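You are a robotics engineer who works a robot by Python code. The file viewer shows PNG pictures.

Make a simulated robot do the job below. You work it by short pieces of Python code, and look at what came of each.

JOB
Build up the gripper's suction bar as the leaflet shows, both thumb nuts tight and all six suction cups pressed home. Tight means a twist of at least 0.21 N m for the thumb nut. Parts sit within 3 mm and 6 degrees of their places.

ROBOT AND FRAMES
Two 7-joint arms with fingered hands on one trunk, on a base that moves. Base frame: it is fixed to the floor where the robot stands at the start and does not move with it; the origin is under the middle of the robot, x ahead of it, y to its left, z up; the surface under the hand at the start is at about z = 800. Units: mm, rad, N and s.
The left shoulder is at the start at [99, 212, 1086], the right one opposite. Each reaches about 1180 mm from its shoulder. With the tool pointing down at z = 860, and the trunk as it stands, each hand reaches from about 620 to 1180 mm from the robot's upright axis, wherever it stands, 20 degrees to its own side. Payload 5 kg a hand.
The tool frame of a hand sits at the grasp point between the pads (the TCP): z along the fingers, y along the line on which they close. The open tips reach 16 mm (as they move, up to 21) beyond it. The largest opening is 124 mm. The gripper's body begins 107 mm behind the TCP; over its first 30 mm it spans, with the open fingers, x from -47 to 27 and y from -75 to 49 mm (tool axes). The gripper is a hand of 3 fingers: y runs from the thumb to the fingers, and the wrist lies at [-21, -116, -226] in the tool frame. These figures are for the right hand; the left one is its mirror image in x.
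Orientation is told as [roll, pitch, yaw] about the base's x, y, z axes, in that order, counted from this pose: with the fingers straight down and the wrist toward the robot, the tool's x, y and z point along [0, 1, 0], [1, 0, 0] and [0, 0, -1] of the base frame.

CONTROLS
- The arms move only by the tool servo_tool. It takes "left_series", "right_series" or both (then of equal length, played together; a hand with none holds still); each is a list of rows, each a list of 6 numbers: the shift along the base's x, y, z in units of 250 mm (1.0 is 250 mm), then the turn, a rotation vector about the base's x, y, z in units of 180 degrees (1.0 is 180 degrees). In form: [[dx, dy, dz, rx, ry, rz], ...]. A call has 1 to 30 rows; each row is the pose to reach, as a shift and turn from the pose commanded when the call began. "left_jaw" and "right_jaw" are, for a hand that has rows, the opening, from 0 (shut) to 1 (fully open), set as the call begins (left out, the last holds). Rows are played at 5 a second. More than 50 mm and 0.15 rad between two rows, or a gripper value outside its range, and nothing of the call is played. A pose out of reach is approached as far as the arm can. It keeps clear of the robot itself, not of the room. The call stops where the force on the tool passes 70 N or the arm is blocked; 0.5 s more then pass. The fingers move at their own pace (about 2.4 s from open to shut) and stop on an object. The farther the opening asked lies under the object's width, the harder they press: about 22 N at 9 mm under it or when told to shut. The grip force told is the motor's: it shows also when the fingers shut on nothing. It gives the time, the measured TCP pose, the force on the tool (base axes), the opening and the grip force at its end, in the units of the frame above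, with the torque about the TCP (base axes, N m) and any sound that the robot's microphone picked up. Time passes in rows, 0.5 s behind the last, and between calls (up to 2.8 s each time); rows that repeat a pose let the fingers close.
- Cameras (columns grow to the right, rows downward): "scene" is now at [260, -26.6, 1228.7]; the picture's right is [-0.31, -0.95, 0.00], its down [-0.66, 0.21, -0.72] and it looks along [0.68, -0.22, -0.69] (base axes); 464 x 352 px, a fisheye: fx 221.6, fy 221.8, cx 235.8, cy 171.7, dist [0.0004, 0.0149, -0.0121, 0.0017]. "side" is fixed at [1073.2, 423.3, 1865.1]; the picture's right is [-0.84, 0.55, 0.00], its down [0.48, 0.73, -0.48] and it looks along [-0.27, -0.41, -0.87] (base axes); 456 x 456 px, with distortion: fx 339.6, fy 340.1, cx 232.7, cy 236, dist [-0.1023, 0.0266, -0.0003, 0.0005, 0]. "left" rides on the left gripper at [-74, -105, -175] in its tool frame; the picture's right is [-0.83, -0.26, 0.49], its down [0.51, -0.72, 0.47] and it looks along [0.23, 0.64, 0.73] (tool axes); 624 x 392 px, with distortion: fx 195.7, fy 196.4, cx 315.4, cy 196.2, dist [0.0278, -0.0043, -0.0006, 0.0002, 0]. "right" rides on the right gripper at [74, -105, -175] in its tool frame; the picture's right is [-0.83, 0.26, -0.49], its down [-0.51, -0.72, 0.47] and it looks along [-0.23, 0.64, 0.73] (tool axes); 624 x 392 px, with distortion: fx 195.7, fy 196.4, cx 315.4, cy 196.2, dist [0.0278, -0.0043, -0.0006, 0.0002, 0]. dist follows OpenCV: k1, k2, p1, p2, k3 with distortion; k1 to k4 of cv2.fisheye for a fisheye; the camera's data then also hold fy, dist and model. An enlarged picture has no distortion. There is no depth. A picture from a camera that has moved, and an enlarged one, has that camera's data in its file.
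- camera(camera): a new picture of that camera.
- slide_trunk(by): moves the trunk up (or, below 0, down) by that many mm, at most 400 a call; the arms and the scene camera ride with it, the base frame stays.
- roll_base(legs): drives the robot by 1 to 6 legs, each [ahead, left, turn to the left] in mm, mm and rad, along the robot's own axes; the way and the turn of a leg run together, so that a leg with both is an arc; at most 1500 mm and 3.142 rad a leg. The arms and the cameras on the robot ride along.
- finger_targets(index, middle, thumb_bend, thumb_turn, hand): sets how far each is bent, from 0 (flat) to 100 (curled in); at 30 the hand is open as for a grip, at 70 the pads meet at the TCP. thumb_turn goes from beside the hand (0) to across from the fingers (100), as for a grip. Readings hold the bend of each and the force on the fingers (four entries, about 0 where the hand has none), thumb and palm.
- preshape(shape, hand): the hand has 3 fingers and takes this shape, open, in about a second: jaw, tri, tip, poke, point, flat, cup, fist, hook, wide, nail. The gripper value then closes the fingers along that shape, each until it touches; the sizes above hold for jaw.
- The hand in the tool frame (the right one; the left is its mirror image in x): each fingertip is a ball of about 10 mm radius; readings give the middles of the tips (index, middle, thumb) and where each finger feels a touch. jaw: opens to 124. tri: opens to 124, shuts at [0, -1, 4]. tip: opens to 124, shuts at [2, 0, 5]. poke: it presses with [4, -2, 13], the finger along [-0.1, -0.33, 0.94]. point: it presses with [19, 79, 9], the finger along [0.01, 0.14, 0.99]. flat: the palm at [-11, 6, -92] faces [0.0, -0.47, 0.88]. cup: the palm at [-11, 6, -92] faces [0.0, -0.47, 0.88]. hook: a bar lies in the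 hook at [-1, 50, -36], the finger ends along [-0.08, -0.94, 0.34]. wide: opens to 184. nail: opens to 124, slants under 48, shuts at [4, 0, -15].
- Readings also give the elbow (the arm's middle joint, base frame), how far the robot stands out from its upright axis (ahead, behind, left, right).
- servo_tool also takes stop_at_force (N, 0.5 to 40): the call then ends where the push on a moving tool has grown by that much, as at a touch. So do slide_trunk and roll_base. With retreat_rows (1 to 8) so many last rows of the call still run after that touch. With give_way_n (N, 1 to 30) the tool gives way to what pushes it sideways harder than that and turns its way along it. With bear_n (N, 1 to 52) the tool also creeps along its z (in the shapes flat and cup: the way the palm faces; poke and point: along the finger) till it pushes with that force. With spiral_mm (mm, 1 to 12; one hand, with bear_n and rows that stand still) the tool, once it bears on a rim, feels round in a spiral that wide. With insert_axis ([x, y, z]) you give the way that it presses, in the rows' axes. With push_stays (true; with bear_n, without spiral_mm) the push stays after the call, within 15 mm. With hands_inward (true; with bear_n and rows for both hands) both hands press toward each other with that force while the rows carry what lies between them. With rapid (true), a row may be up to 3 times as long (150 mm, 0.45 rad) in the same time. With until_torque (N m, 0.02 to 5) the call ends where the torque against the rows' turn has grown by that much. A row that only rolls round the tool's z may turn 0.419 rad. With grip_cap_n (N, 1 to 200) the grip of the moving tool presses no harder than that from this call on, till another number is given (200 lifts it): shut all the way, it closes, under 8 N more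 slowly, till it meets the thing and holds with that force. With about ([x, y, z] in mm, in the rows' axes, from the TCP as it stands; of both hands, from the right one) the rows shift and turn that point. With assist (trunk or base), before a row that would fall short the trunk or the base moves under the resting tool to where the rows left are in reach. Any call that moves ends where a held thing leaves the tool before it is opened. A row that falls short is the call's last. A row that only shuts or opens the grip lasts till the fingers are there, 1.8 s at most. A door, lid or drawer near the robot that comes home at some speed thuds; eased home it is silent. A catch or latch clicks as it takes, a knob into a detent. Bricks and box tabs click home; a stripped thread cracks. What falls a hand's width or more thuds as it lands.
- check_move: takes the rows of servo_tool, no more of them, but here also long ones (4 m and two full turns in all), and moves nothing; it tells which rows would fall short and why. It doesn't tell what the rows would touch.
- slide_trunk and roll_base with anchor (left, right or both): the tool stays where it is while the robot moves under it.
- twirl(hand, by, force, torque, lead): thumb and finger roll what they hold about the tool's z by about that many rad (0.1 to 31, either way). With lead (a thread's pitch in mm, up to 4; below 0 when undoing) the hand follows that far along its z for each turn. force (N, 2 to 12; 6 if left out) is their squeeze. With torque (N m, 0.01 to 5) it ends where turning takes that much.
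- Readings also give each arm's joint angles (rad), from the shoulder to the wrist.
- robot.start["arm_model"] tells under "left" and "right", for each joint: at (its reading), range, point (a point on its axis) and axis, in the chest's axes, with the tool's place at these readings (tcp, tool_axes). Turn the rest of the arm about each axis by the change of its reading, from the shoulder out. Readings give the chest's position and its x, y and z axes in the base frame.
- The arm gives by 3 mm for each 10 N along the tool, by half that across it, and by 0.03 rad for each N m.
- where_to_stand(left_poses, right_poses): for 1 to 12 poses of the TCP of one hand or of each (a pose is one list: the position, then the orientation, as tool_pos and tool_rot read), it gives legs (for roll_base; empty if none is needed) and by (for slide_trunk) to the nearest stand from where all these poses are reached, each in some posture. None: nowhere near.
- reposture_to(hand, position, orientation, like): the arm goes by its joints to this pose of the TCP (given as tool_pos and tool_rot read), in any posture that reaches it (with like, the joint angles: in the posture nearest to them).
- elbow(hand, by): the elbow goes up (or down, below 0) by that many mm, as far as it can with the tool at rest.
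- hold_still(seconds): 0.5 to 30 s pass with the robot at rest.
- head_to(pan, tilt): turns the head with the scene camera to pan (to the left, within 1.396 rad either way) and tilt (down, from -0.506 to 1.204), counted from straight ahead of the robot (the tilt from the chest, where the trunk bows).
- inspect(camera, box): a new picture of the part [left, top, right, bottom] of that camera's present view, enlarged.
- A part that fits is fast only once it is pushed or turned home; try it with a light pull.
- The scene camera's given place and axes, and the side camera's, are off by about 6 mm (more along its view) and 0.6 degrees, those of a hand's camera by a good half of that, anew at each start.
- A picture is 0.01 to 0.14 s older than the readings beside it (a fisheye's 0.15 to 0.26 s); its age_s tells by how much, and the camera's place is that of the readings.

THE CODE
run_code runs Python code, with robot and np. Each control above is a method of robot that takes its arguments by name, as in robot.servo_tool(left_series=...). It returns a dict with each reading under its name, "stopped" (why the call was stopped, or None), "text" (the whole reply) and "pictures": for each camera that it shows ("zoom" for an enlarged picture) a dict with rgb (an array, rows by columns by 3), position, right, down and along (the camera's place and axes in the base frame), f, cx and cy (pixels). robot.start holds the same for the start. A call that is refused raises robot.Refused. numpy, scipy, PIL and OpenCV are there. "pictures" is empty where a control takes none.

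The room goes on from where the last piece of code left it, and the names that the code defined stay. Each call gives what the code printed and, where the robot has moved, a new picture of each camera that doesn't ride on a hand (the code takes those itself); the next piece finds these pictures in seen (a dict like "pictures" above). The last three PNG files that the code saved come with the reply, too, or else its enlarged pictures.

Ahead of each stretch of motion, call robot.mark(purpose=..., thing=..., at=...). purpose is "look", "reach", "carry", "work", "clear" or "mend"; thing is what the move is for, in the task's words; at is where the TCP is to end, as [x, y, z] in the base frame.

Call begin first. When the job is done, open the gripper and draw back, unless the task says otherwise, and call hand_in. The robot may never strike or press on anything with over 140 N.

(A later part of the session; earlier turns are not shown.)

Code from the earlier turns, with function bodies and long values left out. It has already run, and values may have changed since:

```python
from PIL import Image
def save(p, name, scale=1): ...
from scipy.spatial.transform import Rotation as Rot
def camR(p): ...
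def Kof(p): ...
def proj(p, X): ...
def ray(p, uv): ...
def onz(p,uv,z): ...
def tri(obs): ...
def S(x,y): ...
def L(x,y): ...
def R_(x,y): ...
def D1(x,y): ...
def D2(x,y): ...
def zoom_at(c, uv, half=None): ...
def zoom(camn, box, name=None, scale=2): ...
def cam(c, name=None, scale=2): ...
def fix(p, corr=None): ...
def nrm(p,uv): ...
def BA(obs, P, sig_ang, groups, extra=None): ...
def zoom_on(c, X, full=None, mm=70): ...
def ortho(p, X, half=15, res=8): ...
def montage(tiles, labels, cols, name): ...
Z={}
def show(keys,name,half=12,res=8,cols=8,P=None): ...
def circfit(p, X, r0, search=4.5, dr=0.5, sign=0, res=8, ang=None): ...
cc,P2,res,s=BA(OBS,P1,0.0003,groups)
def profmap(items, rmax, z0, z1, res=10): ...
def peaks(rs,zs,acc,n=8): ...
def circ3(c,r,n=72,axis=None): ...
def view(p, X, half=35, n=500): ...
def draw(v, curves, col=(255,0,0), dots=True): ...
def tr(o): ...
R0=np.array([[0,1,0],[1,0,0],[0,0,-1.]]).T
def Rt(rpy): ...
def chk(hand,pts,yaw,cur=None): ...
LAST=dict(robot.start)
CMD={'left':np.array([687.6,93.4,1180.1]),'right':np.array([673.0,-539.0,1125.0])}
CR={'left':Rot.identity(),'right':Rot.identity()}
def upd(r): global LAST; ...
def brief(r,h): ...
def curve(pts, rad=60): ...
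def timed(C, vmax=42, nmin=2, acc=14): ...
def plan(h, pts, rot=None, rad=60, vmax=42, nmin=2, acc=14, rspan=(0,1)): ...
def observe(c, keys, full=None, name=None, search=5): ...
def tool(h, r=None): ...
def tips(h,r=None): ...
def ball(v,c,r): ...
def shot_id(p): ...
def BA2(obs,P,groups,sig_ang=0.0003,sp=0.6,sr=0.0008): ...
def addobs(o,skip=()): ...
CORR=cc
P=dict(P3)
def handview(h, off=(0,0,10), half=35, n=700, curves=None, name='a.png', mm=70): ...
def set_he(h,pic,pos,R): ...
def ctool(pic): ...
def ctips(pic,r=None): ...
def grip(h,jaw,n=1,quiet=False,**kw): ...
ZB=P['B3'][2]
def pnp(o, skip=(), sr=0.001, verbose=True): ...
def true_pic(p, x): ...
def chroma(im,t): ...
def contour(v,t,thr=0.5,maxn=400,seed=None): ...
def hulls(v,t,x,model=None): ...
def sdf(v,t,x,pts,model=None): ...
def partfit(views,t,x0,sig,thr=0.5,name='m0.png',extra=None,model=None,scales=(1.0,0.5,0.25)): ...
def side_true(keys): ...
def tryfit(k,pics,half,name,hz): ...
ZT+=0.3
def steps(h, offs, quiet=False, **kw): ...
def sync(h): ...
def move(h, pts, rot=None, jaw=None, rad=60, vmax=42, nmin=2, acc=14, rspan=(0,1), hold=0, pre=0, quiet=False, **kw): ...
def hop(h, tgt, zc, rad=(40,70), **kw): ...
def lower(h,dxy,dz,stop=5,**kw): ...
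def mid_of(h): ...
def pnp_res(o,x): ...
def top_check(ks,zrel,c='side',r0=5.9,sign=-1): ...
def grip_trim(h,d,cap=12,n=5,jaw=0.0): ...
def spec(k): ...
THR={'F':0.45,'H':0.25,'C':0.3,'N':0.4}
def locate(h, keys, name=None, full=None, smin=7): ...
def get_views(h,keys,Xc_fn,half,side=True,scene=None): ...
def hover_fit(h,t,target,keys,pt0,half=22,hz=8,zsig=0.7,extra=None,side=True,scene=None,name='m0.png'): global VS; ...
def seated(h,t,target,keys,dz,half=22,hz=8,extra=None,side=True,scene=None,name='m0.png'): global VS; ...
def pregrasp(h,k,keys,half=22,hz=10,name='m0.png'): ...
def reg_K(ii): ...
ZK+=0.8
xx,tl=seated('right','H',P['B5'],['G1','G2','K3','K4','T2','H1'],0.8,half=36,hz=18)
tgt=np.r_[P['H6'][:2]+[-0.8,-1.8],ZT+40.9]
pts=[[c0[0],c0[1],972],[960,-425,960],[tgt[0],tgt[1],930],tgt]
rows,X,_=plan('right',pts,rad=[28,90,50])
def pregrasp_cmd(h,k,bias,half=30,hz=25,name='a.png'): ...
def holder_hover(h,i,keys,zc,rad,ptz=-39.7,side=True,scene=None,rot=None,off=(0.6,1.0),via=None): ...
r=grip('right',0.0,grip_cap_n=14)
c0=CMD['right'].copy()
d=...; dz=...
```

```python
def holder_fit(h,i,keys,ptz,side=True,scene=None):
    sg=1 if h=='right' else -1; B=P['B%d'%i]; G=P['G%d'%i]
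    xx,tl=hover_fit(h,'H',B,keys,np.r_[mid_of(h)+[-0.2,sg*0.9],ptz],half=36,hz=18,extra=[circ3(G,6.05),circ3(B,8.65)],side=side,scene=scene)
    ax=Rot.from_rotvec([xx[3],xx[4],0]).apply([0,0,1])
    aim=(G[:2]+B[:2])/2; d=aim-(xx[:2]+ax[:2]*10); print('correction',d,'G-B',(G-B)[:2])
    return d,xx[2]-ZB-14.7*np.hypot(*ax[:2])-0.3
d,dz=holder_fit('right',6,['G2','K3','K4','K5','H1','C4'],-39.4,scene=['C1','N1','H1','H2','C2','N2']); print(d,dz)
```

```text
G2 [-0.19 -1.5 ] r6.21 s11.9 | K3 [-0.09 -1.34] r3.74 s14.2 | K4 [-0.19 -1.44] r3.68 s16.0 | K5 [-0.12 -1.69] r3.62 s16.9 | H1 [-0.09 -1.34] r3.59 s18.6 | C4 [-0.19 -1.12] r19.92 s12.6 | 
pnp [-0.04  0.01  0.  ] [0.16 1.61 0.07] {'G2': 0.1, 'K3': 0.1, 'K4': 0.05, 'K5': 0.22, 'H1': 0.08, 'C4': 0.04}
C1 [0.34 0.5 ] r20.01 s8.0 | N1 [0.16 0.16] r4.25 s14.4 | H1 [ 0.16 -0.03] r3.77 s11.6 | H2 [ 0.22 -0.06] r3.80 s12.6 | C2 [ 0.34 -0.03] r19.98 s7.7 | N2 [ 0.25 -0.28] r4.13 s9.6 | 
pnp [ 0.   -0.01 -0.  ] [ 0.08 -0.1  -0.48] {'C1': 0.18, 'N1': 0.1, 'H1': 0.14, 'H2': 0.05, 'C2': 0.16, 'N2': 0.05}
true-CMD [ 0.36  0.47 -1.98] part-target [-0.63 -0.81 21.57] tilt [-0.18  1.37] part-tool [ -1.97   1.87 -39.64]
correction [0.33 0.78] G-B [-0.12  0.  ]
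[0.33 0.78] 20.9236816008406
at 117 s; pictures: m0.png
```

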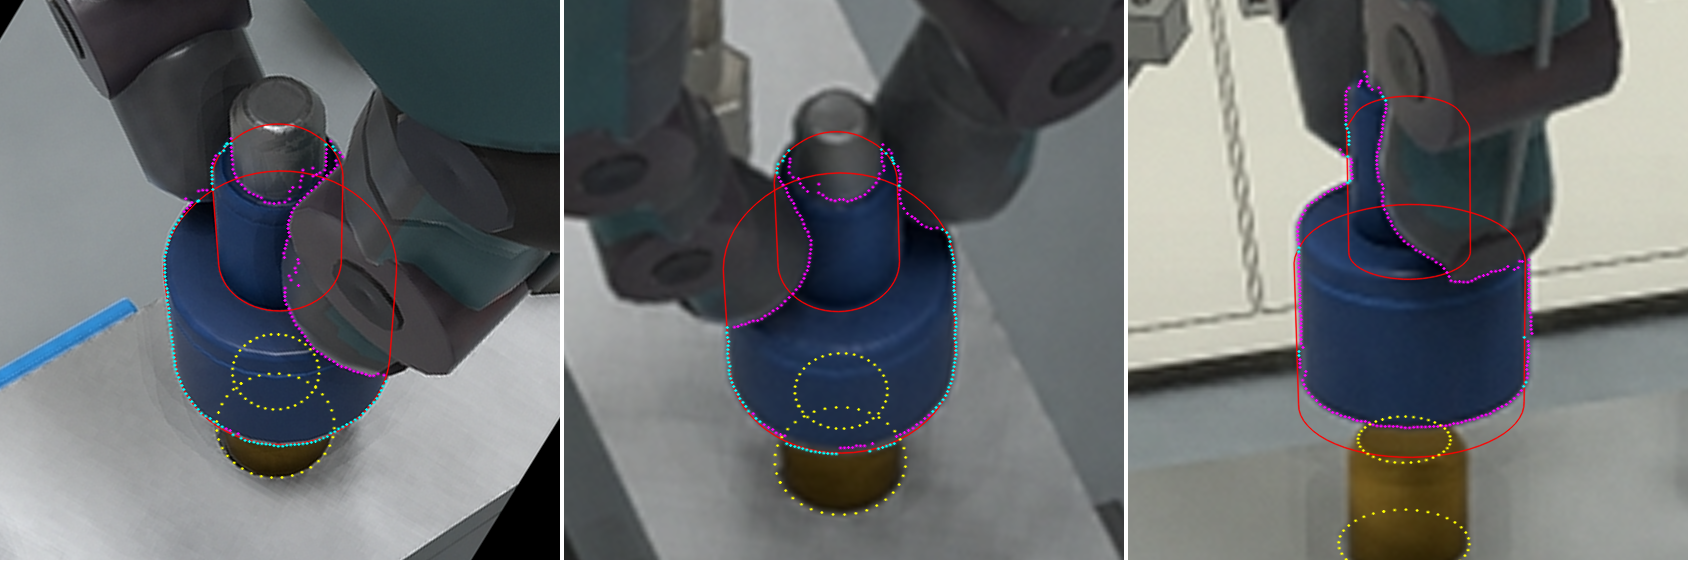

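```python
r=lower('right',[-0.1,0.55],21.8)
xx,tl=seated('right','H',P['B6'],['G2','K3','K4','K5','H1','C4'],0.8,half=36,hz=18)
```

```text
t 119.2 stopped: None | tool_pos=[798.9, -207.8, 924.8] tool_rot=[-0.001, -0.002, 0.001] ft_force=[-0.2, -0.2, 0.2] wrist_torque=[0.0, -0.04, 0.01] finger_gap=12.9 gripper_force=14.1 fingertips=[[2.6, 13.0, 5.6], [-12.7, -2.4, -70.8], [1.3, -17.2, 2.7]] finger forces=[12.2, 0.0, 0.0, 0.0, 12.2, 0.0]
   mean None touch [[1.9, 6.2, 4.9], None, [2.0, -8.5, 3.2]] cmd [ 799.23 -208.53  924.85]
G2 [-0.41 -1.22] r6.24 s11.3 | K3 [-0.06 -1.03] r3.80 s13.1 | K4 [-0.12 -1.03] r3.74 s15.2 | K5 [ 0.09 -1.38] r3.68 s16.2 | H1 [-0.22 -1.22] r3.59 s18.9 | C4 [ 0.31 -1.19] r19.92 s12.7 | 
pnp [-0.01 -0.01 -0.08] [ 0.03  1.35 -0.1 ] {'G2': 0.15, 'K3': 0.09, 'K4': 0.12, 'K5': 0.21, 'H1': 0.07, 'C4': 0.06}
true-CMD [ 1.05  0.44 -0.84] part-target [0.35 0.13 1.16] tilt [-0.09  0.98] part-tool [ -1.58   2.29 -39.39]
at 119 s; pictures: scene, side, m0.png
```

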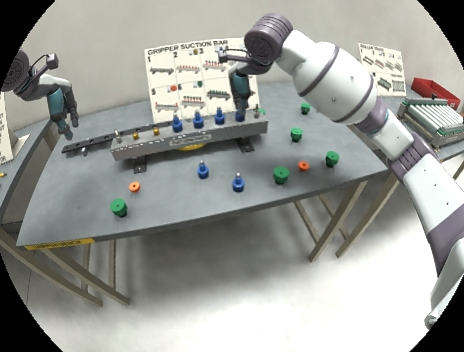

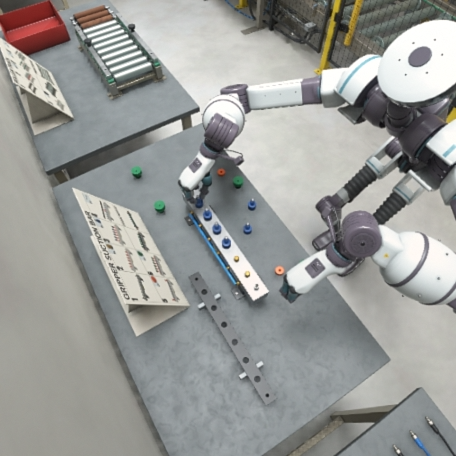

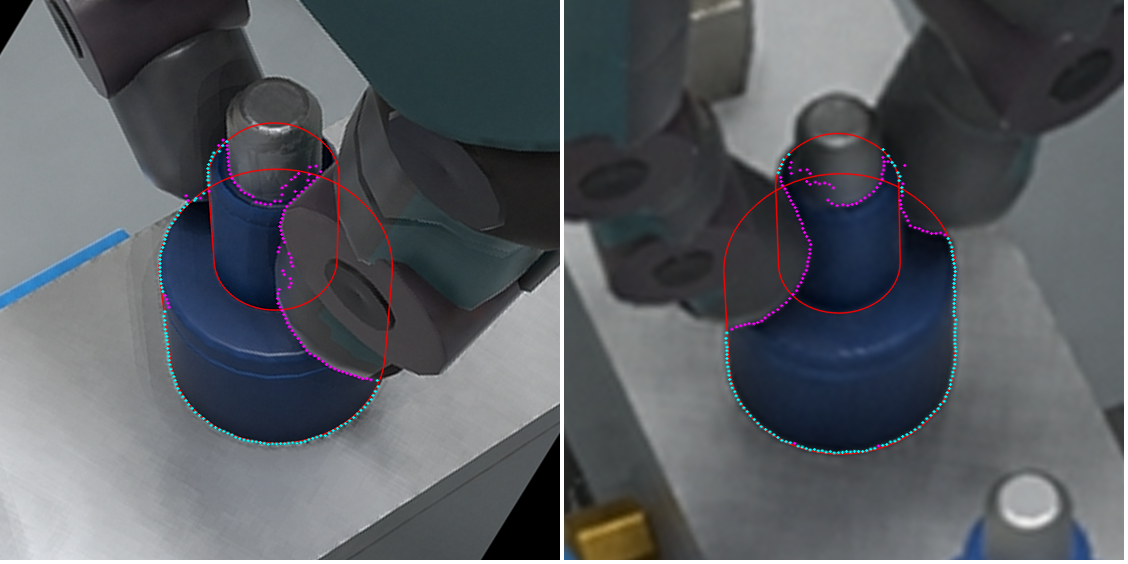

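```python
park=np.array([700.,-430.,1000.])
robot.mark(purpose='clear',thing='blue holder',at=list(park))
c0=CMD['right'].copy()
r=move('right',[[c0[0],c0[1],995],park],rad=40,jaw=0.25,pre=1)
tgt=np.r_[P['H2'][:2]+[0.8,2.8],ZT+40.3]
robot.mark(purpose='reach',thing='blue holder',at=list(tgt))
r=move('left',[[tgt[0],tgt[1],960],tgt],rad=80,jaw=0.25,acc=12)
pt=pregrasp('left','H2',['C2','N2','C3','C4'],half=30,hz=25,name='a.png')
reg_K([6])
```

```text
rows 11 dt 3.7 t 122.9 stopped: None | tool_pos=[699.2, -430.5, 999.5] tool_rot=[-0.001, -0.002, 0.001] ft_force=[0.3, 0.6, -0.1] wrist_torque=[-0.04, 0.0, 0.0] finger_gap=31.5 gripper_force=0.1 fingertips=[[2.3, 25.2, 5.3], [-12.8, -4.0, -57.3], [-0.7, -25.0, 2.6]] finger forces=[0.0, 0.1, 0.0, 0.0, 0.1, 0.1]
rows 16 dt 3.7 t 126.6 stopped: None | tool_pos=[613.1, -137.8, 841.0] tool_rot=[0.0, 0.0, 0.001] ft_force=[0.0, 0.3, -0.1] wrist_torque=[0.01, 0.02, -0.01] finger_gap=30.1 gripper_force=0.0 fingertips=[[-1.2, 25.1, 5.0], [13.0, -4.0, -56.9], [0.2, -27.5, 4.0]] finger forces=[0.1, 0.0, 0.0, 0.1, 0.0, 0.1]
C2 [1.12 2.38] r20.01 s13.4 | N2 [1.38 2.09] r4.34 s16.4 | C4 [2.   2.03] r20.04 s13.3 | 
pnp [ 0.    0.01 -0.05] [-0.79 -2.47 -0.66] {'C2': 0.08, 'N2': 0.04, 'C4': 0.07}
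true-CMD [-0.27 -0.69 -0.75] part-map [-0.34 -0.52  0.  ] part-tool [ -0.86  -2.63 -39.54]
K6 [ 0.78 -0.44] r3.74 s12.7 |
at 127 s; pictures: scene, side, a.png
```

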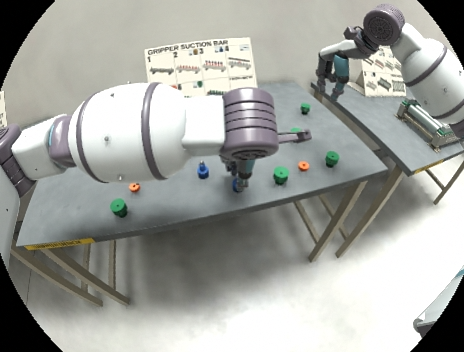

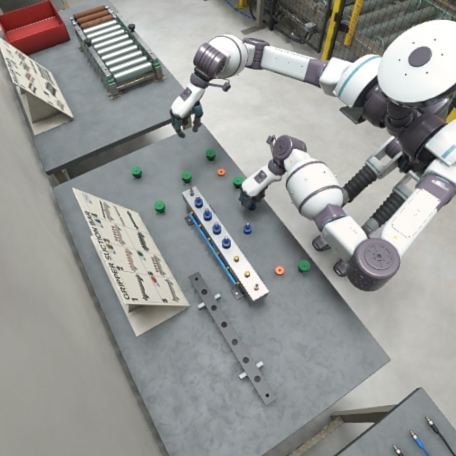

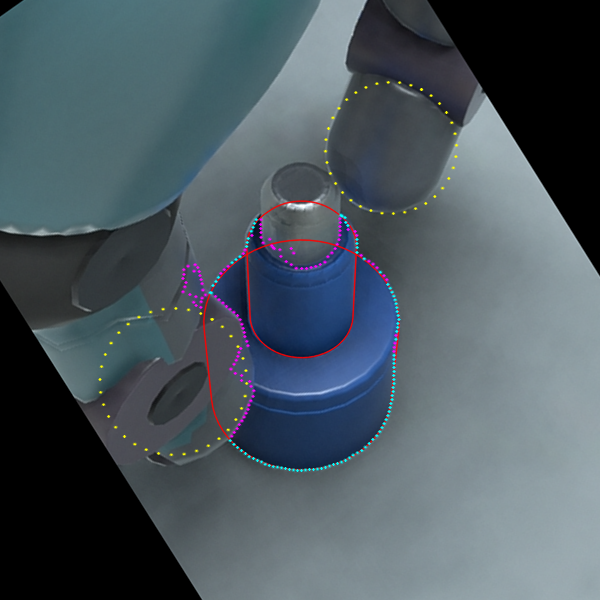

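```python
def holder_carry(h,i,zc,rad,ptz,off):
    sg=1 if h=='right' else -1
    m=mid_of(h)+[-0.2,sg*0.9]; G=P['G%d'%i]; B=P['B%d'%i]
    tgt=np.r_[(G[:2]+B[:2])/2-m-np.array(off),ZB+23-ptz+0.5]
    robot.mark(purpose='carry',thing='blue holder',at=list(tgt-[0,0,23]))
    return hop(h,tgt,zc,rad=rad,hold=1)
r=grip('left',0.0,grip_cap_n=14)
assert 9<r['left_finger_gap']<17 and r['left_gripper_force']>8
r=holder_carry('left',2,985,(70,35),-39.5,(0.4,-0.1))
d,dz=holder_fit('left',2,['K3','K4','K5','K6','T1','H1','N1'],-39.5,scene=['C1','N1','H1','C2','N2','C3']); print(d,dz)
```

```text
t 128.1 stopped: None | tool_pos=[613.0, -137.8, 841.3] tool_rot=[0.0, 0.0, 0.001] ft_force=[-0.4, 0.5, 1.1] wrist_torque=[0.02, -0.03, 0.0] finger_gap=8.2 gripper_force=14.6 fingertips=[[-3.1, 11.4, 6.2], [12.9, -3.6, -63.4], [-0.1, -18.2, 2.5]] finger forces=[13.7, 0.0, 0.0, 0.1, 12.9, 0.0]
Traceback (most recent call last):
  File "code59", line 9, in <module>
    assert 9<r['left_finger_gap']<17 and r['left_gripper_force']>8
           ^^^^^^^^^^^^^^^^^^^^^^^^^^^^^^^^^^^^^^^^^^^^^^^^^^^^^^^
AssertionError
at 128 s; pictures: scene, side
```

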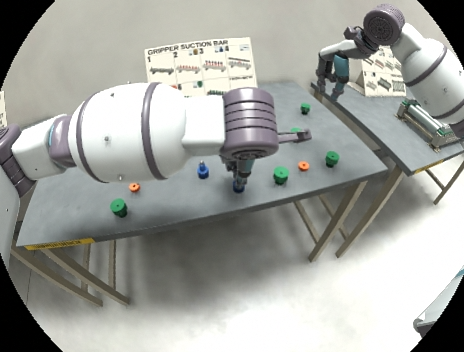

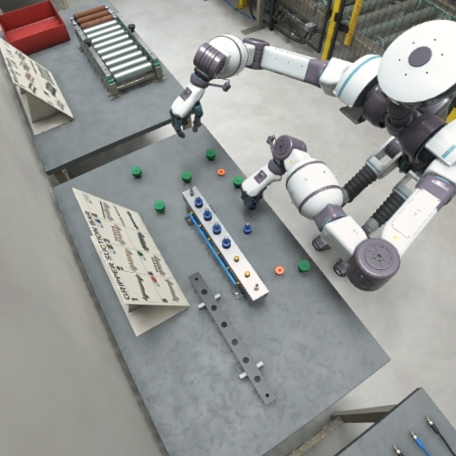

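```python
print(LAST['left_touch'])
xx,tl=hover_fit('left','H',np.r_[P['H2'][:2],ZT],['C2','N2','C4'],np.r_[mid_of('left')+[-0.2,-0.9],-39.5],half=36,hz=18)
```

```text
[[-3.4, 5.9, 5.2], None, [-2.7, -10.2, 2.4]]
C2 [1.12 2.41] r20.01 s13.2 | N2 [1.41 2.12] r4.34 s16.6 | C4 [2.03 2.06] r20.04 s13.2 | 
pnp [ 0.    0.01 -0.05] [-0.8  -2.5  -0.66] {'C2': 0.09, 'N2': 0.05, 'C4': 0.07}
true-CMD [-0.37 -0.7  -0.54] part-target [-2.4  -0.93 -0.7 ] tilt [-0.33  2.49] part-tool [ -2.83  -3.03 -40.46]
at 128 s; pictures: m0.png
```

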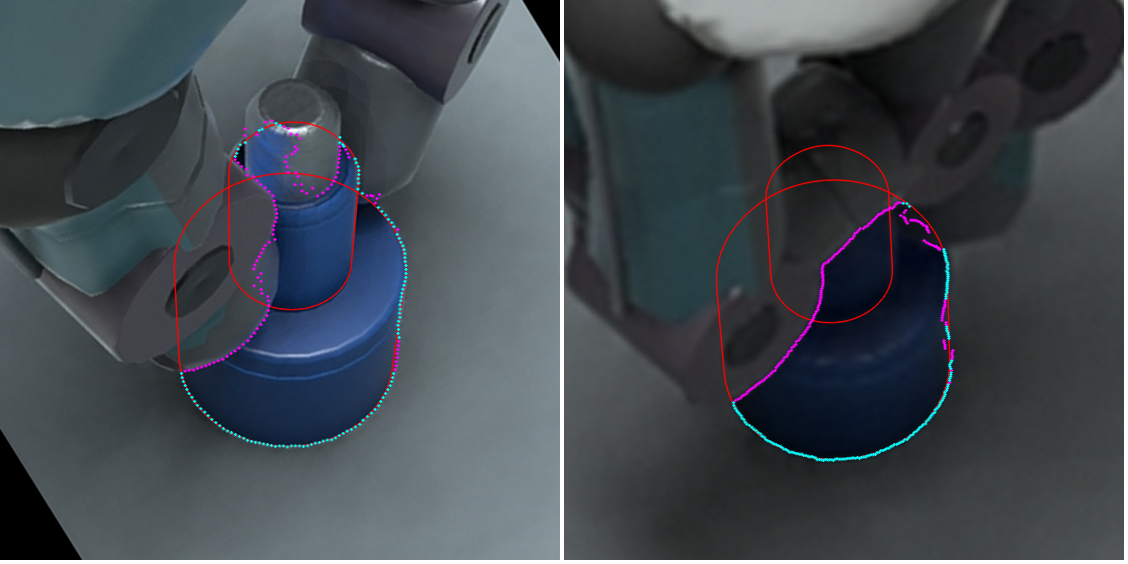

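```python
r=holder_carry('left',2,985,(70,35),-40.0,(0.9,-0.4))
d,dz=holder_fit('left',2,['K3','K4','K5','K6','T1','H1','N1'],-40.0,scene=['C1','N1','H1','C2','N2','C3']); print(d,dz)
```

```text
rows 14 dt 3.0 t 131.1 stopped: None | tool_pos=[808.9, 45.3, 947.4] tool_rot=[0.0, 0.0, 0.001] ft_force=[-0.8, -0.1, -0.1] wrist_torque=[0.0, -0.05, -0.03] finger_gap=7.5 gripper_force=13.5 fingertips=[[-3.3, 11.2, 6.3], [12.2, -3.4, -70.7], [-0.1, -18.2, 2.5]] finger forces=[13.6, 0.1, 0.1, 0.0, 13.4, 0.0]
K3 [0.5  1.56] r3.59 s16.2 | K4 [0.31 1.31] r3.68 s16.7 | K5 [0.31 0.78] r3.74 s13.4 | K6 [0.31 0.88] r3.86 s11.5 | T1 [0.75 2.28] r2.97 s7.9 | H1 [0.22 1.44] r3.62 s18.6 | N1 [0.16 2.09] r4.37 s10.9 | 
pnp [-0.04  0.02  0.04] [-0.01 -1.38 -0.73] {'K3': 0.08, 'K4': 0.13, 'K5': 0.23, 'K6': 0.04, 'T1': 0.05, 'H1': 0.18, 'N1': 0.08}
C1 [ 0.19 -0.03] r19.98 s7.1 | N1 [0.44 0.06] r4.25 s11.4 | H1 [ 0.06 -0.22] r3.77 s11.6 | C2 [ 0.09 -0.09] r19.98 s8.7 | N2 [ 0.16 -0.28] r4.25 s13.8 | C3 [ 0.47 -0.28] r19.98 s7.8 | 
pnp [-0.01  0.01 -0.01] [-0.03  0.22 -0.13] {'C1': 0.02, 'N1': 0.15, 'H1': 0.16, 'C2': 0.12, 'N2': 0.1, 'C3': 0.18}
true-CMD [ 0.61 -0.01 -0.32] part-target [-0.13 -0.48 21.96] tilt [-0.65  4.04] part-tool [ -3.69  -3.4  -41.21]
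correction [-0.33  0.4 ] G-B [0.5  0.06]
[-0.33  0.4 ] 20.620174518190094
at 131 s; pictures: scene, side, m0.png
```

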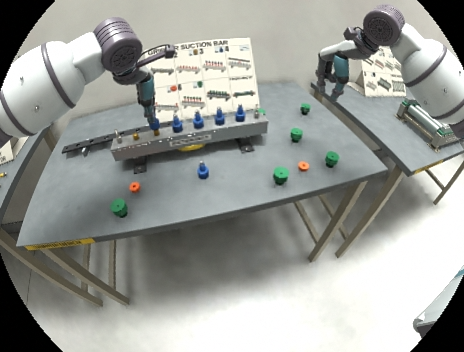

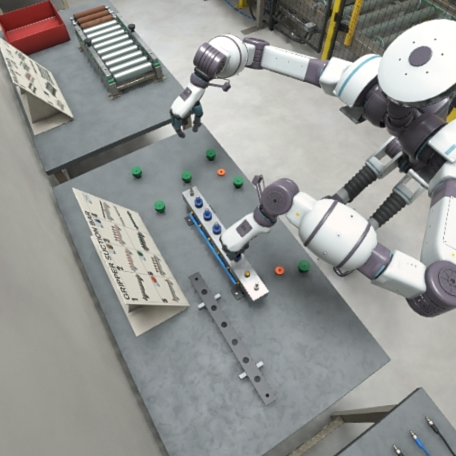

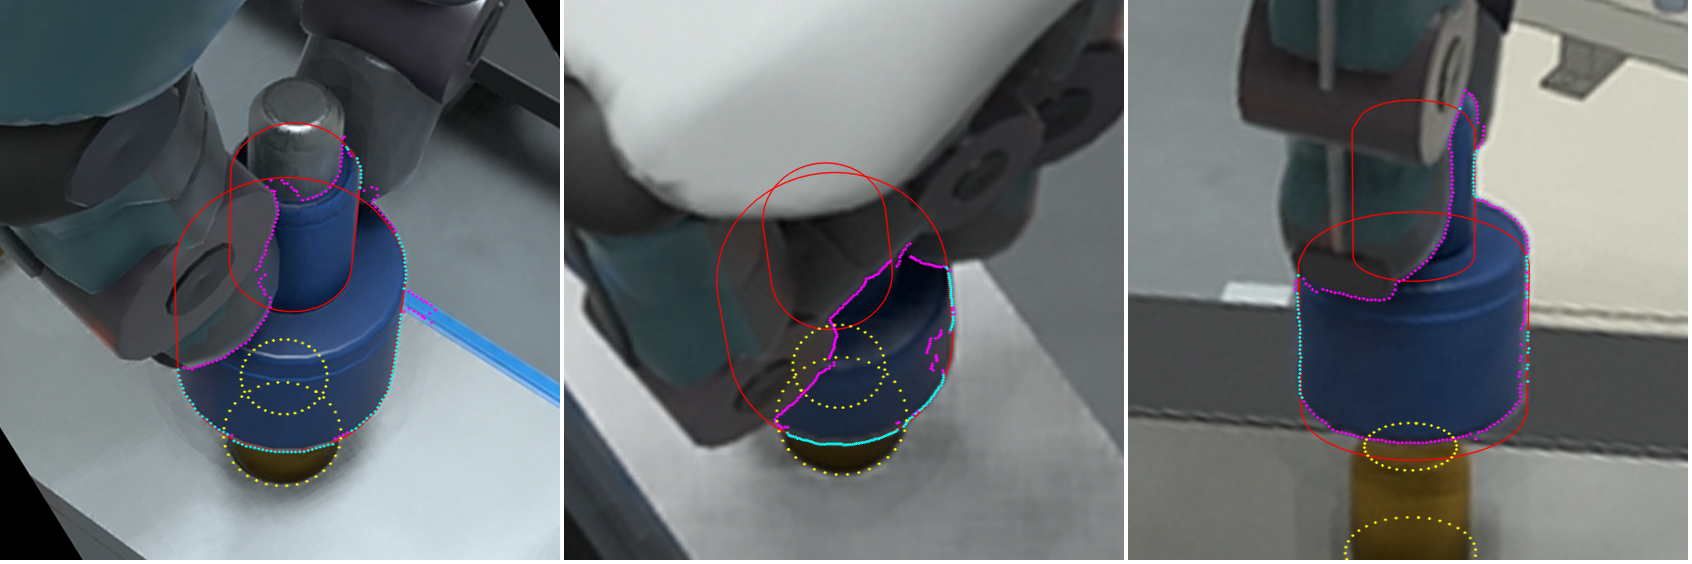

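```python
def lower_level(h,dxy,dz,rv,p,stop=5,n=None,**kw):
    d=np.r_[dxy,0]; n=n or max(3,int(np.ceil(dz/3.2))+1); u=np.arange(1,n+1)/n; s=np.sin(u*np.pi/2)*0.7+0.3*u
    rows=[]; rv=np.asarray(rv,float); p=np.asarray(p,float)
    for i in range(n):
        w=min(1,(i+1)/1.6); R=Rot.from_rotvec(rv*w)
        sh=d*w+[0,0,-dz*s[i]*(0.4 if i==0 else .75 if i==1 else 1)]-(R.apply(p)-p)
        rows.append(list(sh/250)+list(rv*w/np.pi))
    r=upd(robot.servo_tool(**{h+'_series':rows},stop_at_force=stop,**kw))
    CMD[h]=CMD[h]+sh; CR[h]=R*CR[h]; brief(r,h)
    if r['stopped']: sync(h)
    return r
xx,tl=hover_fit('left','H',P['B2'],['K3','K4','K5','K6','T1','H1','N1'],np.array([-3.5,-3.2,-40.6]),half=36,hz=18,name=None)
d=np.array([0.25,0.03])-(xx[:2]-P['B2'][:2]); dz=xx[2]-ZB-0.6
r=lower_level('left',d,dz,[-xx[3]*0.8,-xx[4]*0.85,0],xx[:3]-tl)
xx,tl=seated('left','H',P['B2'],['K3','K4','K5','K6','T1','H1','N1'],0.8,half=36,hz=18)
```

```text
K3 [0.53 1.56] r3.56 s16.0 | K4 [0.34 1.38] r3.71 s16.9 | K5 [0.34 0.81] r3.77 s13.6 | K6 [0.31 0.88] r3.86 s11.5 | T1 [0.75 2.28] r2.97 s8.1 | H1 [0.22 1.44] r3.62 s18.7 | N1 [0.16 2.09] r4.37 s11.4 | 
pnp [-0.03  0.02  0.04] [-0.04 -1.41 -0.73] {'K3': 0.06, 'K4': 0.14, 'K5': 0.21, 'K6': 0.03, 'T1': 0.05, 'H1': 0.17, 'N1': 0.08}
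true-CMD [ 0.59 -0.03 -0.31] part-target [-0.06 -0.47 21.89] tilt [-0.01  3.41] part-tool [ -3.6   -3.37 -41.29]
t 132.9 stopped: None | tool_pos=[807.2, 46.4, 925.6] tool_rot=[0.0, -0.046, -0.002] ft_force=[-0.1, -0.5, -1.0] wrist_torque=[0.04, -0.02, 0.0] finger_gap=7.5 gripper_force=14.0 fingertips=[[-3.3, 11.2, 6.3], [12.2, -3.4, -70.7], [-0.1, -18.2, 2.5]] finger forces=[13.6, 0.1, 0.0, 0.0, 13.2, 0.1]
K3 [1.62 1.69] r3.77 s15.3 | K4 [1.75 1.16] r3.77 s14.7 | K5 [1.88 0.25] r3.86 s11.9 | K6 [ 2.03 -0.06] r3.95 s9.9 | T1 [1.47 2.44] r2.94 s7.6 | H1 [1.19 1.03] r3.56 s19.5 | 
pnp [ 0.06  0.03 -0.04] [-0.86 -1.49 -1.06] {'K3': 0.22, 'K4': 0.11, 'K5': 0.25, 'K6': 0.06, 'T1': 0.03, 'H1': 0.19}
true-CMD [ 0.07 -0.47 -0.49] part-target [-0.68 -0.65  1.42] tilt [-0.36  0.66] part-tool [ -1.91  -3.61 -40.41]
at 133 s; pictures: scene, side, m0.png
```

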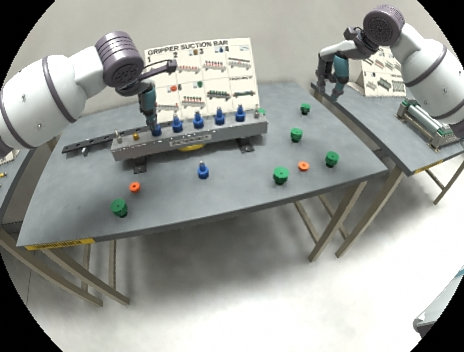

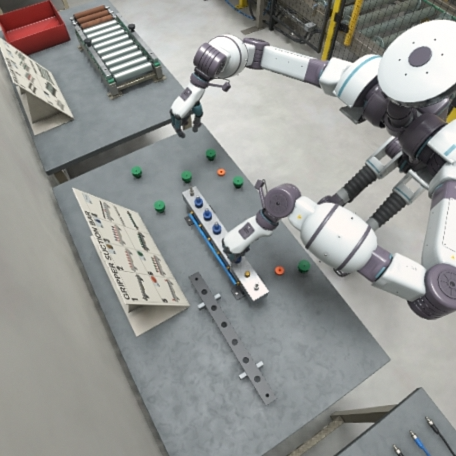

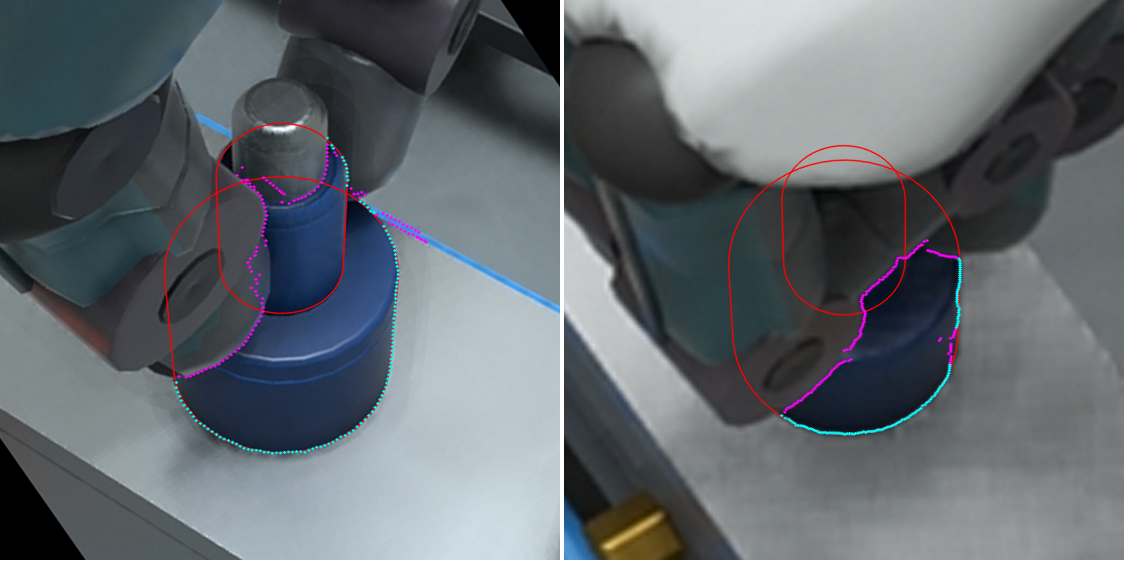

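```python
r=steps('left',[[0.9,0.4,-0.6]])
tgt=np.r_[P['H1'][:2]+[1.2,3.0],ZT+40.3]
robot.mark(purpose='reach',thing='blue holder',at=list(tgt))
r=hop('left',tgt,968,rad=(28,55),jaw=0.25,pre=1,rot=0.0,rspan=(0.2,0.8),acc=12)
pt=pregrasp('left','H1',['C2','N2','C4','C1','N1'],half=30,hz=25,name='a.png')
reg_K([2])
```

```text
t 133.4 stopped: None | tool_pos=[807.3, 46.5, 924.1] tool_rot=[0.0, -0.046, -0.002] ft_force=[0.1, -0.4, -0.8] wrist_torque=[0.02, 0.03, -0.01] finger_gap=7.5 gripper_force=13.7 fingertips=[[-3.3, 11.2, 6.3], [12.2, -3.4, -70.7], [-0.1, -18.2, 2.5]] finger forces=[13.7, 0.0, 0.0, 0.1, 13.4, 0.0]
   mean None touch [[-3.5, 5.1, 5.6], None, [-3.0, -10.6, 4.0]] cmd [807.7   46.4  925.18]
rows 12 dt 3.8 t 137.2 stopped: None | tool_pos=[688.7, -62.9, 839.4] tool_rot=[-0.004, 0.001, 0.001] ft_force=[0.0, 0.2, 0.2] wrist_torque=[-0.02, 0.02, -0.01] finger_gap=31.6 gripper_force=0.0 fingertips=[[-2.1, 26.0, 5.3], [12.9, -4.9, -56.4], [-0.2, -27.1, 2.9]] finger forces=[0.0, 0.0, 0.1, 0.0, 0.1, 0.1]
C4 [0.31 1.84] r19.95 s11.5 | C1 [0.78 3.72] r20.10 s6.1 | N1 [0.97 3.16] r4.37 s16.9 | 
pnp [-0.05 -0.    0.04] [-0.35 -2.08 -0.45] {'C4': 0.05, 'N1': 0.05}
true-CMD [ 0.03 -1.52 -0.04] part-map [-0.11 -0.53  0.01] part-tool [ -1.34  -2.01 -40.26]
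K2 [0.38 0.06] r3.74 s15.7 |
at 137 s; pictures: scene, side, a.png
```

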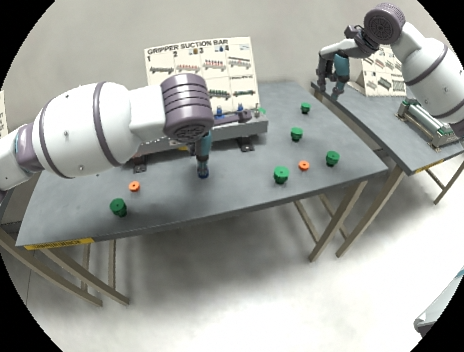

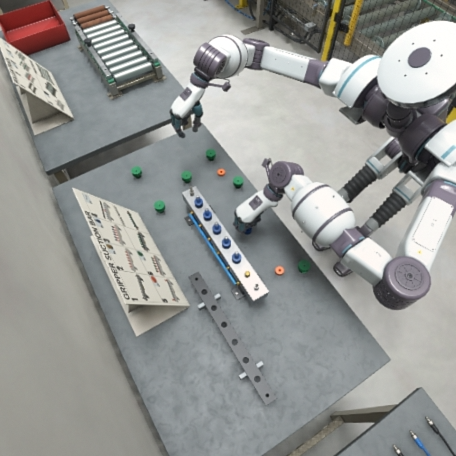

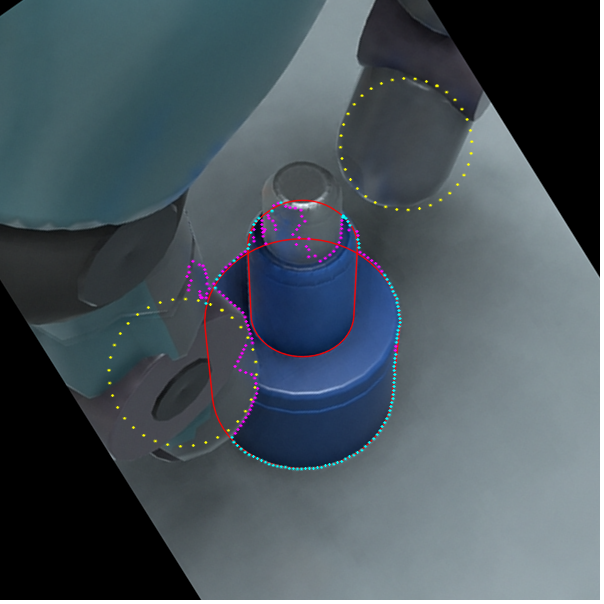

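```python
def touch_span(h):
    t=LAST.get(h+'_touch'); 
    return None if not t or t[0] is None or t[2] is None else np.linalg.norm(np.array(t[0])-np.array(t[2]))
r=grip('left',0.0,grip_cap_n=14); print(touch_span('left'))
assert 12<touch_span('left')<20 and r['left_gripper_force']>8
r=holder_carry('left',1,985,(70,32),-40.5,(0.2,-0.4))
xx,tl=hover_fit('left','H',P['B1'],['K2','K3','K4','K5','N1','C1'],np.r_[mid_of('left')+[0,-1.3],-40.5],half=36,hz=18,extra=[circ3(P['G1'],6.05),circ3(P['B1'],8.65)])
print(P['G1']-P['B1'])
```

```text
t 138.5 stopped: None | tool_pos=[688.8, -62.9, 839.4] tool_rot=[-0.004, 0.001, 0.001] ft_force=[0.5, -0.2, 0.5] wrist_torque=[0.01, -0.01, 0.04] finger_gap=10.5 gripper_force=14.6 fingertips=[[-3.3, 14.1, 5.5], [13.9, -4.4, -59.7], [-0.3, -18.9, 2.2]] finger forces=[10.6, 0.1, 0.1, 0.1, 10.5, 0.0]
16.941369484194603
rows 13 dt 2.9 t 141.4 stopped: None | tool_pos=[809.6, 108.5, 947.2] tool_rot=[-0.004, 0.001, 0.001] ft_force=[-0.1, 0.6, -1.0] wrist_torque=[-0.01, 0.02, 0.02] finger_gap=10.1 gripper_force=13.9 fingertips=[[-3.3, 14.1, 5.5], [14.0, -1.8, -71.5], [-0.9, -17.1, 2.9]] finger forces=[13.6, 0.0, 0.0, 0.1, 13.7, 0.0]
K2 [ 0.56 -0.81] r3.56 s15.8 | K3 [ 0.41 -0.47] r3.68 s16.8 | K4 [ 0.41 -0.59] r3.74 s13.8 | K5 [ 0.53 -0.84] r3.83 s10.8 | N1 [ 0.59 -0.62] r4.37 s13.3 | 
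pnp [0.01 0.01 0.02] [-0.5   0.59  0.03] {'K2': 0.16, 'K3': 0.19, 'K4': 0.07, 'K5': 0.13, 'N1': 0.04}
true-CMD [ 0.6  -0.04  0.03] part-target [ 0.1   1.81 22.71] tilt [0.35 2.8 ] part-tool [ -2.64  -1.7  -41.32]
[-0.53  0.91 15.9 ]
at 141 s; pictures: scene, side, m0.png
```

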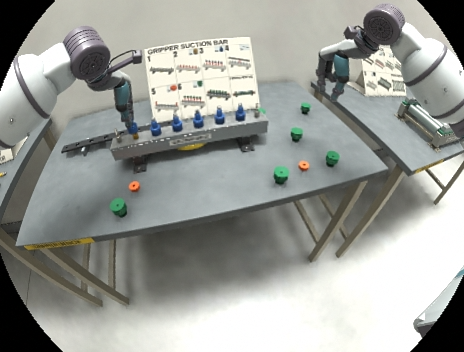

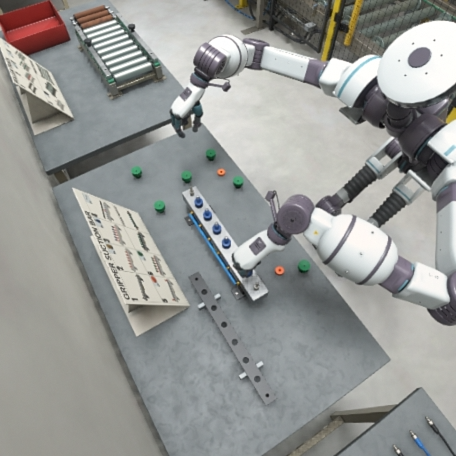

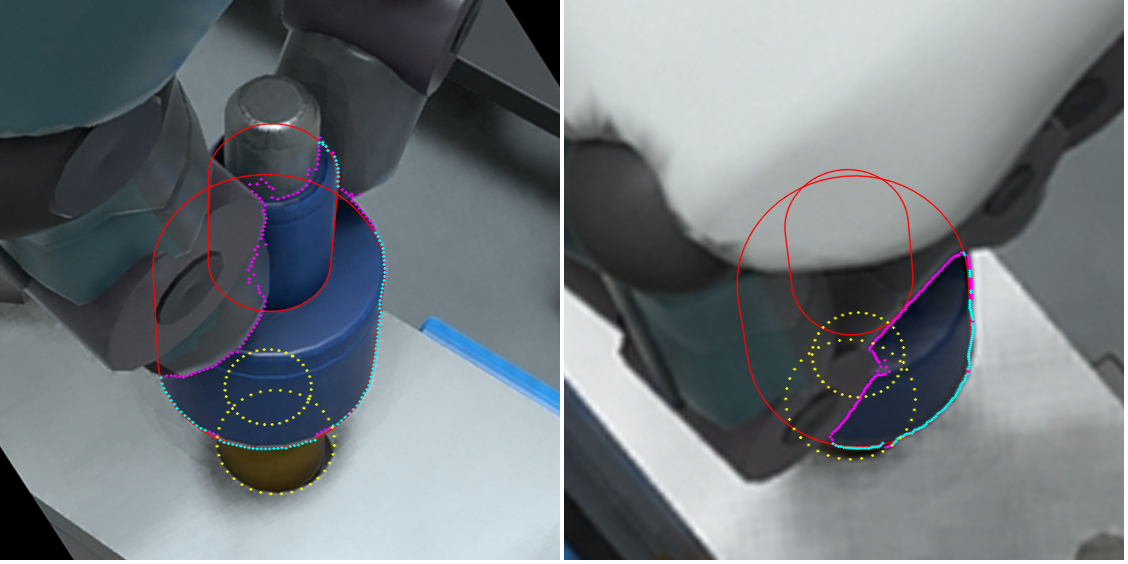

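```python
a=np.array([-0.55,-1.15]); b=np.array([-0.25,-1.7]); dz=21.7
offs=[np.r_[a*.8,-2],np.r_[a,-5.5],np.r_[a,-9.5],np.r_[a,-13.5],np.r_[(a+b)/2,-17],np.r_[b,-19.6],np.r_[b,-21.0],np.r_[b,-dz]]
r=steps('left',offs,stop_at_force=5)
if r['stopped']: sync('left')
xx,tl=seated('left','H',P['B1'],['K2','K3','K4','K5','N1'],0.8,half=36,hz=18)
```

```text
t 143.3 stopped: None | tool_pos=[808.8, 107.0, 927.1] tool_rot=[-0.004, 0.001, 0.001] ft_force=[0.1, -0.9, -1.4] wrist_torque=[0.0, 0.03, 0.0] finger_gap=10.1 gripper_force=13.8 fingertips=[[-3.3, 14.1, 5.5], [14.0, -1.8, -71.5], [-0.9, -17.1, 2.9]] finger forces=[13.6, 0.0, 0.1, 0.0, 13.6, 0.0]
   mean None touch [[-1.9, 5.7, 5.2], None, [-0.8, -9.1, 3.2]] cmd [809.45 106.56 925.75]
K2 [0.88 0.69] r3.68 s15.8 | K3 [0.75 0.91] r3.74 s15.8 | K4 [0.66 0.69] r3.80 s12.6 | K5 [0.72 0.38] r3.89 s10.0 | N1 [0.94 1.09] r4.37 s12.8 | 
pnp [-0.01  0.02  0.06] [-0.65 -0.9  -0.21] {'K2': 0.14, 'K3': 0.17, 'K4': 0.07, 'K5': 0.13, 'N1': 0.11}
true-CMD [0.22 0.22 0.38] part-target [-0.68  0.37  2.15] tilt [0.74 2.39] part-tool [ -2.78  -1.7  -40.52]
at 143 s; pictures: scene, side, m0.png
```

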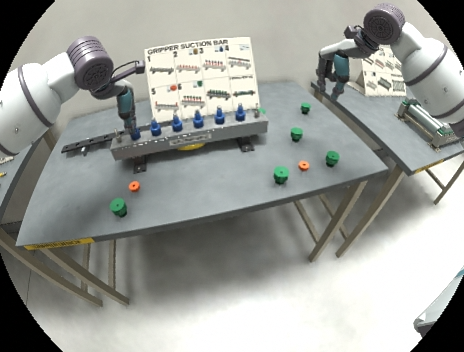

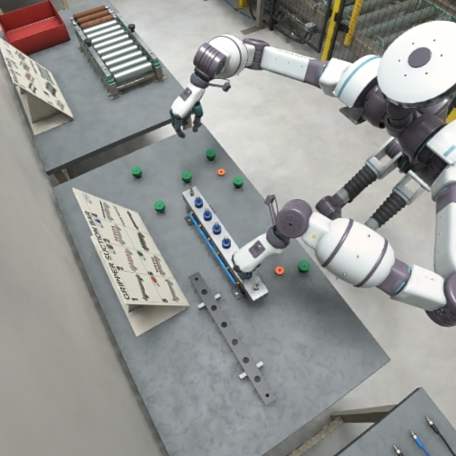

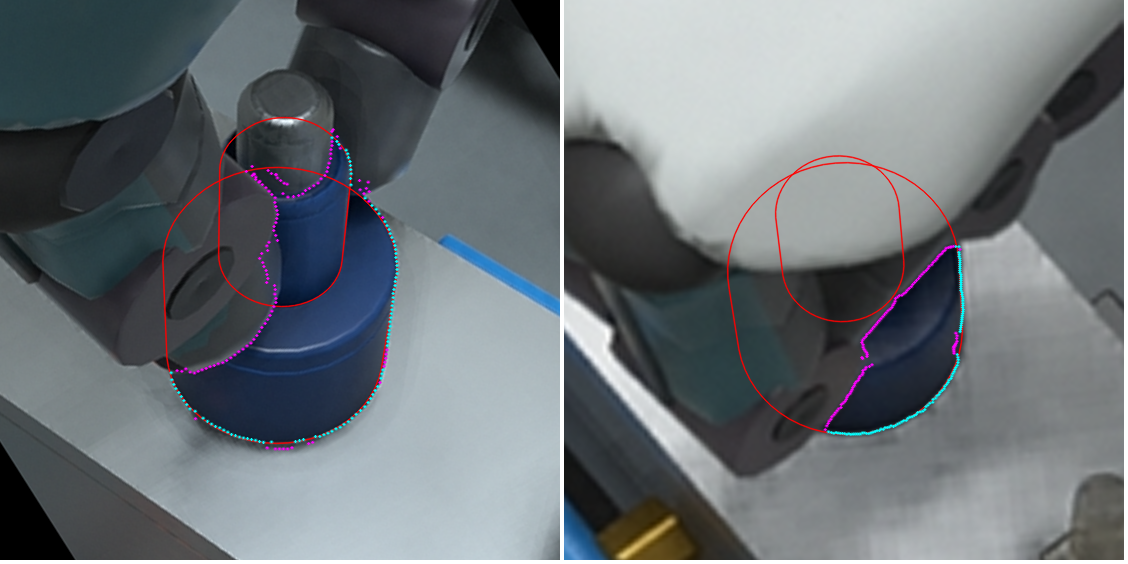

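```python
it=[(Z[k,c],P2[k]) for (k,c) in Z if k in('P3','P4','P5','P6') and c in('left',)]
_C=CORR
print([tuple(map(float,x)) for x in peaks(*profmap([(Z[k,c],P[k]) for (k,c) in Z if k in('P3','P4','P5','P6') and c in ('left','side')],12,815,835),n=5)])
r=steps('left',[[0.6,-0.2,-0.8]])
SC=np.mean([P['P%d'%i] for i in range(8)],0); dS=P['P0']-P['P7']; yawS=-np.arctan2(dS[0],dS[1]); dB=P['T1']-P['T2']; yawB=-np.arctan2(dB[0],dB[1])
print(SC,np.degrees([yawS,yawB]))
above=np.r_[SC[:2]+[0.5,-2.0],900]
robot.mark(purpose='reach',thing='strip',at=list(np.r_[above[:2],832]))
r=hop('left',above,975,rad=(28,50),jaw=0.3,pre=1,rot=yawS,rspan=(0.2,0.9),acc=12)
r=upd(robot.preshape(shape='jaw',hand='left')); brief(r,'left')
reg_K([1,2,3,4,5,6])
pl=cam('left','a.png')
```

```text
[(9.6, 832.2, 1.0), (2.5, 822.3, 0.45), (8.5, 815.1, 0.3), (0.5, 826.8, 0.26), (0.5, 835.0, 0.25)]
t 143.8 stopped: None | tool_pos=[811.2, 106.6, 925.2] tool_rot=[-0.004, 0.001, 0.001] ft_force=[-0.8, -0.3, -0.7] wrist_torque=[0.0, 0.01, 0.02] finger_gap=10.1 gripper_force=14.0 fingertips=[[-3.3, 14.1, 5.5], [14.0, -1.8, -71.5], [-0.9, -17.1, 2.9]] finger forces=[13.6, 0.1, 0.0, 0.0, 13.6, 0.1]
   mean None touch [[-1.9, 5.1, 4.8], None, [-0.7, -8.7, 3.0]] cmd [810.05 106.36 924.95]
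[946.32 215.81 831.26] [-1.73 -1.69]
rows 11 dt 3.9 t 147.7 stopped: None | tool_pos=[945.6, 213.1, 899.8] tool_rot=[-0.002, 0.002, -0.025] ft_force=[0.5, 0.1, -0.1] wrist_torque=[0.03, 0.02, 0.03] finger_gap=37.7 gripper_force=0.1 fingertips=[[-0.9, 27.4, 5.7], [12.1, -4.0, -56.4], [-0.1, -30.1, 3.1]] finger forces=[0.0, 0.0, 0.0, 0.0, 0.1, 0.0]
t 148.6 stopped: None | tool_pos=[945.5, 213.1, 899.7] tool_rot=[-0.003, 0.003, -0.028] ft_force=[-0.4, -0.8, -0.2] wrist_torque=[-0.01, 0.01, 0.0] finger_gap=120.6 gripper_force=0.0 fingertips=[[-6.3, 66.2, 5.0], [15.5, 67.1, 5.1], [-0.8, -71.4, 3.6]] finger forces=[0.0, 0.1, 0.0, 0.1, 0.1, 0.0]
K1 [0.94 0.25] r3.74 s16.4 | K2 [0.41 0.06] r3.74 s15.7 | K3 [ 0.66 -0.72] r3.74 s15.0 | K4 [0.38 0.  ] r3.71 s14.0 | K5 [ 0.5  -0.47] r3.71 s13.1 | K6 [ 0.78 -0.44] r3.74 s12.7 |
at 149 s; pictures: scene, side, a.png
```

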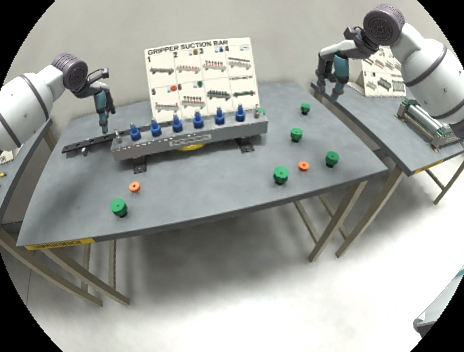

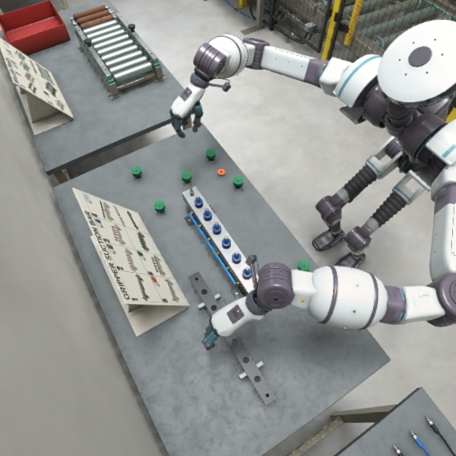

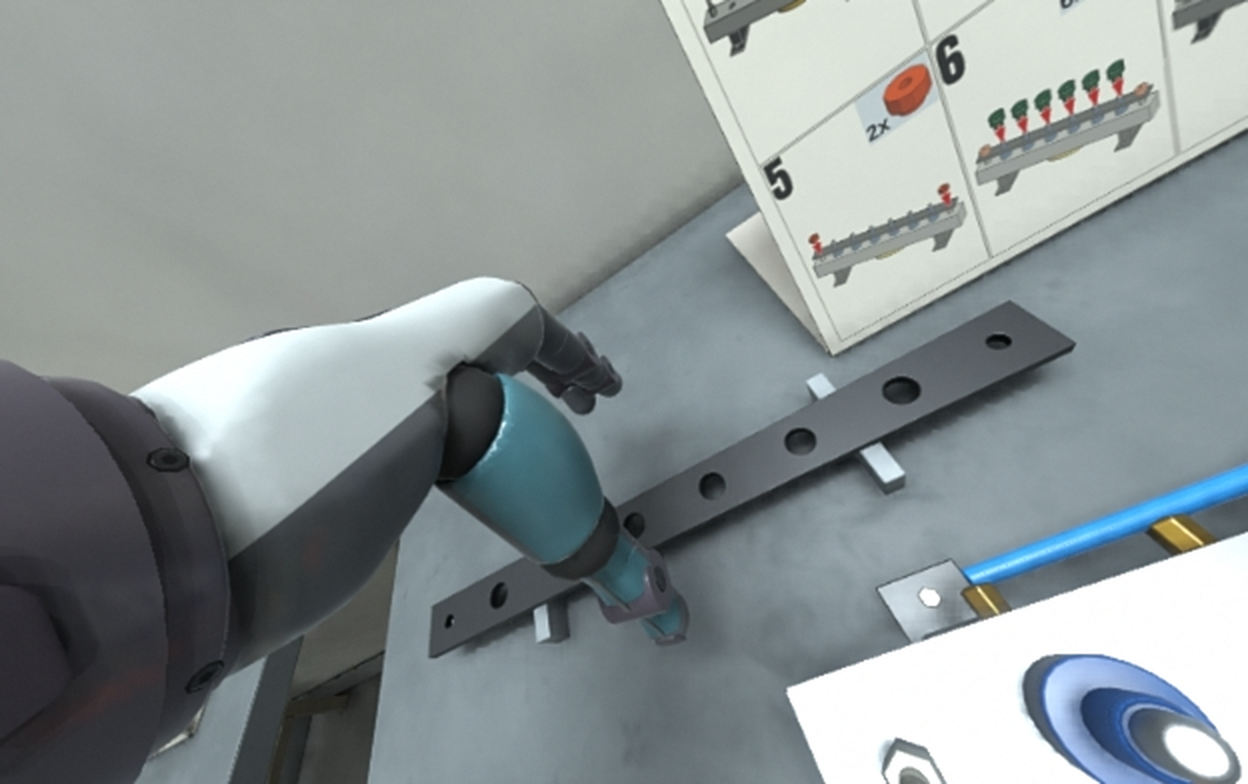

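```python
o,x=locate('left',['P0','P1','P4','P5','P6','P7','K1'],full=pl,name='m0.png')
zt=true_pic(pl,x); tl,Rl=ctool(zt); print(tl-CMD['left'],np.degrees(Rot.from_matrix(Rl@R0.T).as_rotvec()))
uS=dS/np.linalg.norm(dS); nS=np.array([uS[1],-uS[0],0])
Xe=SC-uS*228-nS*17.9
z=true_pic(zoom_on('left',Xe,pl,mm=60),x); v=view(z,Xe,30,700)
cur=[np.array([Xe+uS*a+[0,0,-t] for a in np.linspace(0,30,31)]) for t in (0,4,6,8,10)]+[np.array([Xe+nS*a for a in np.linspace(0,35.8,37)])]
Image.fromarray(draw(v,cur)).save('a.png')
```

```text
P0 [0.91 0.88] r5.06 s11.1 | P1 [0.88 0.78] r9.13 s12.4 | P4 [0.31 0.16] r9.37 s13.6 | P5 [0.22 0.03] r9.37 s15.3 | P6 [ 0.06 -0.06] r9.37 s14.2 | P7 [ 0.06 -0.03] r5.33 s11.6 | K1 [-0.09  0.06] r3.47 s21.6 | 
pnp [-0.05  0.01  0.09] [-0.06 -0.02 -0.45] {'P0': 0.06, 'P1': 0.12, 'P4': 0.06, 'P5': 0.04, 'P6': 0.07, 'P7': 0.07, 'K1': 0.04}
[0.37 0.83 0.11] [-0.2  -0.06 -1.51]
at 149 s; pictures: m0.png, a.png
```

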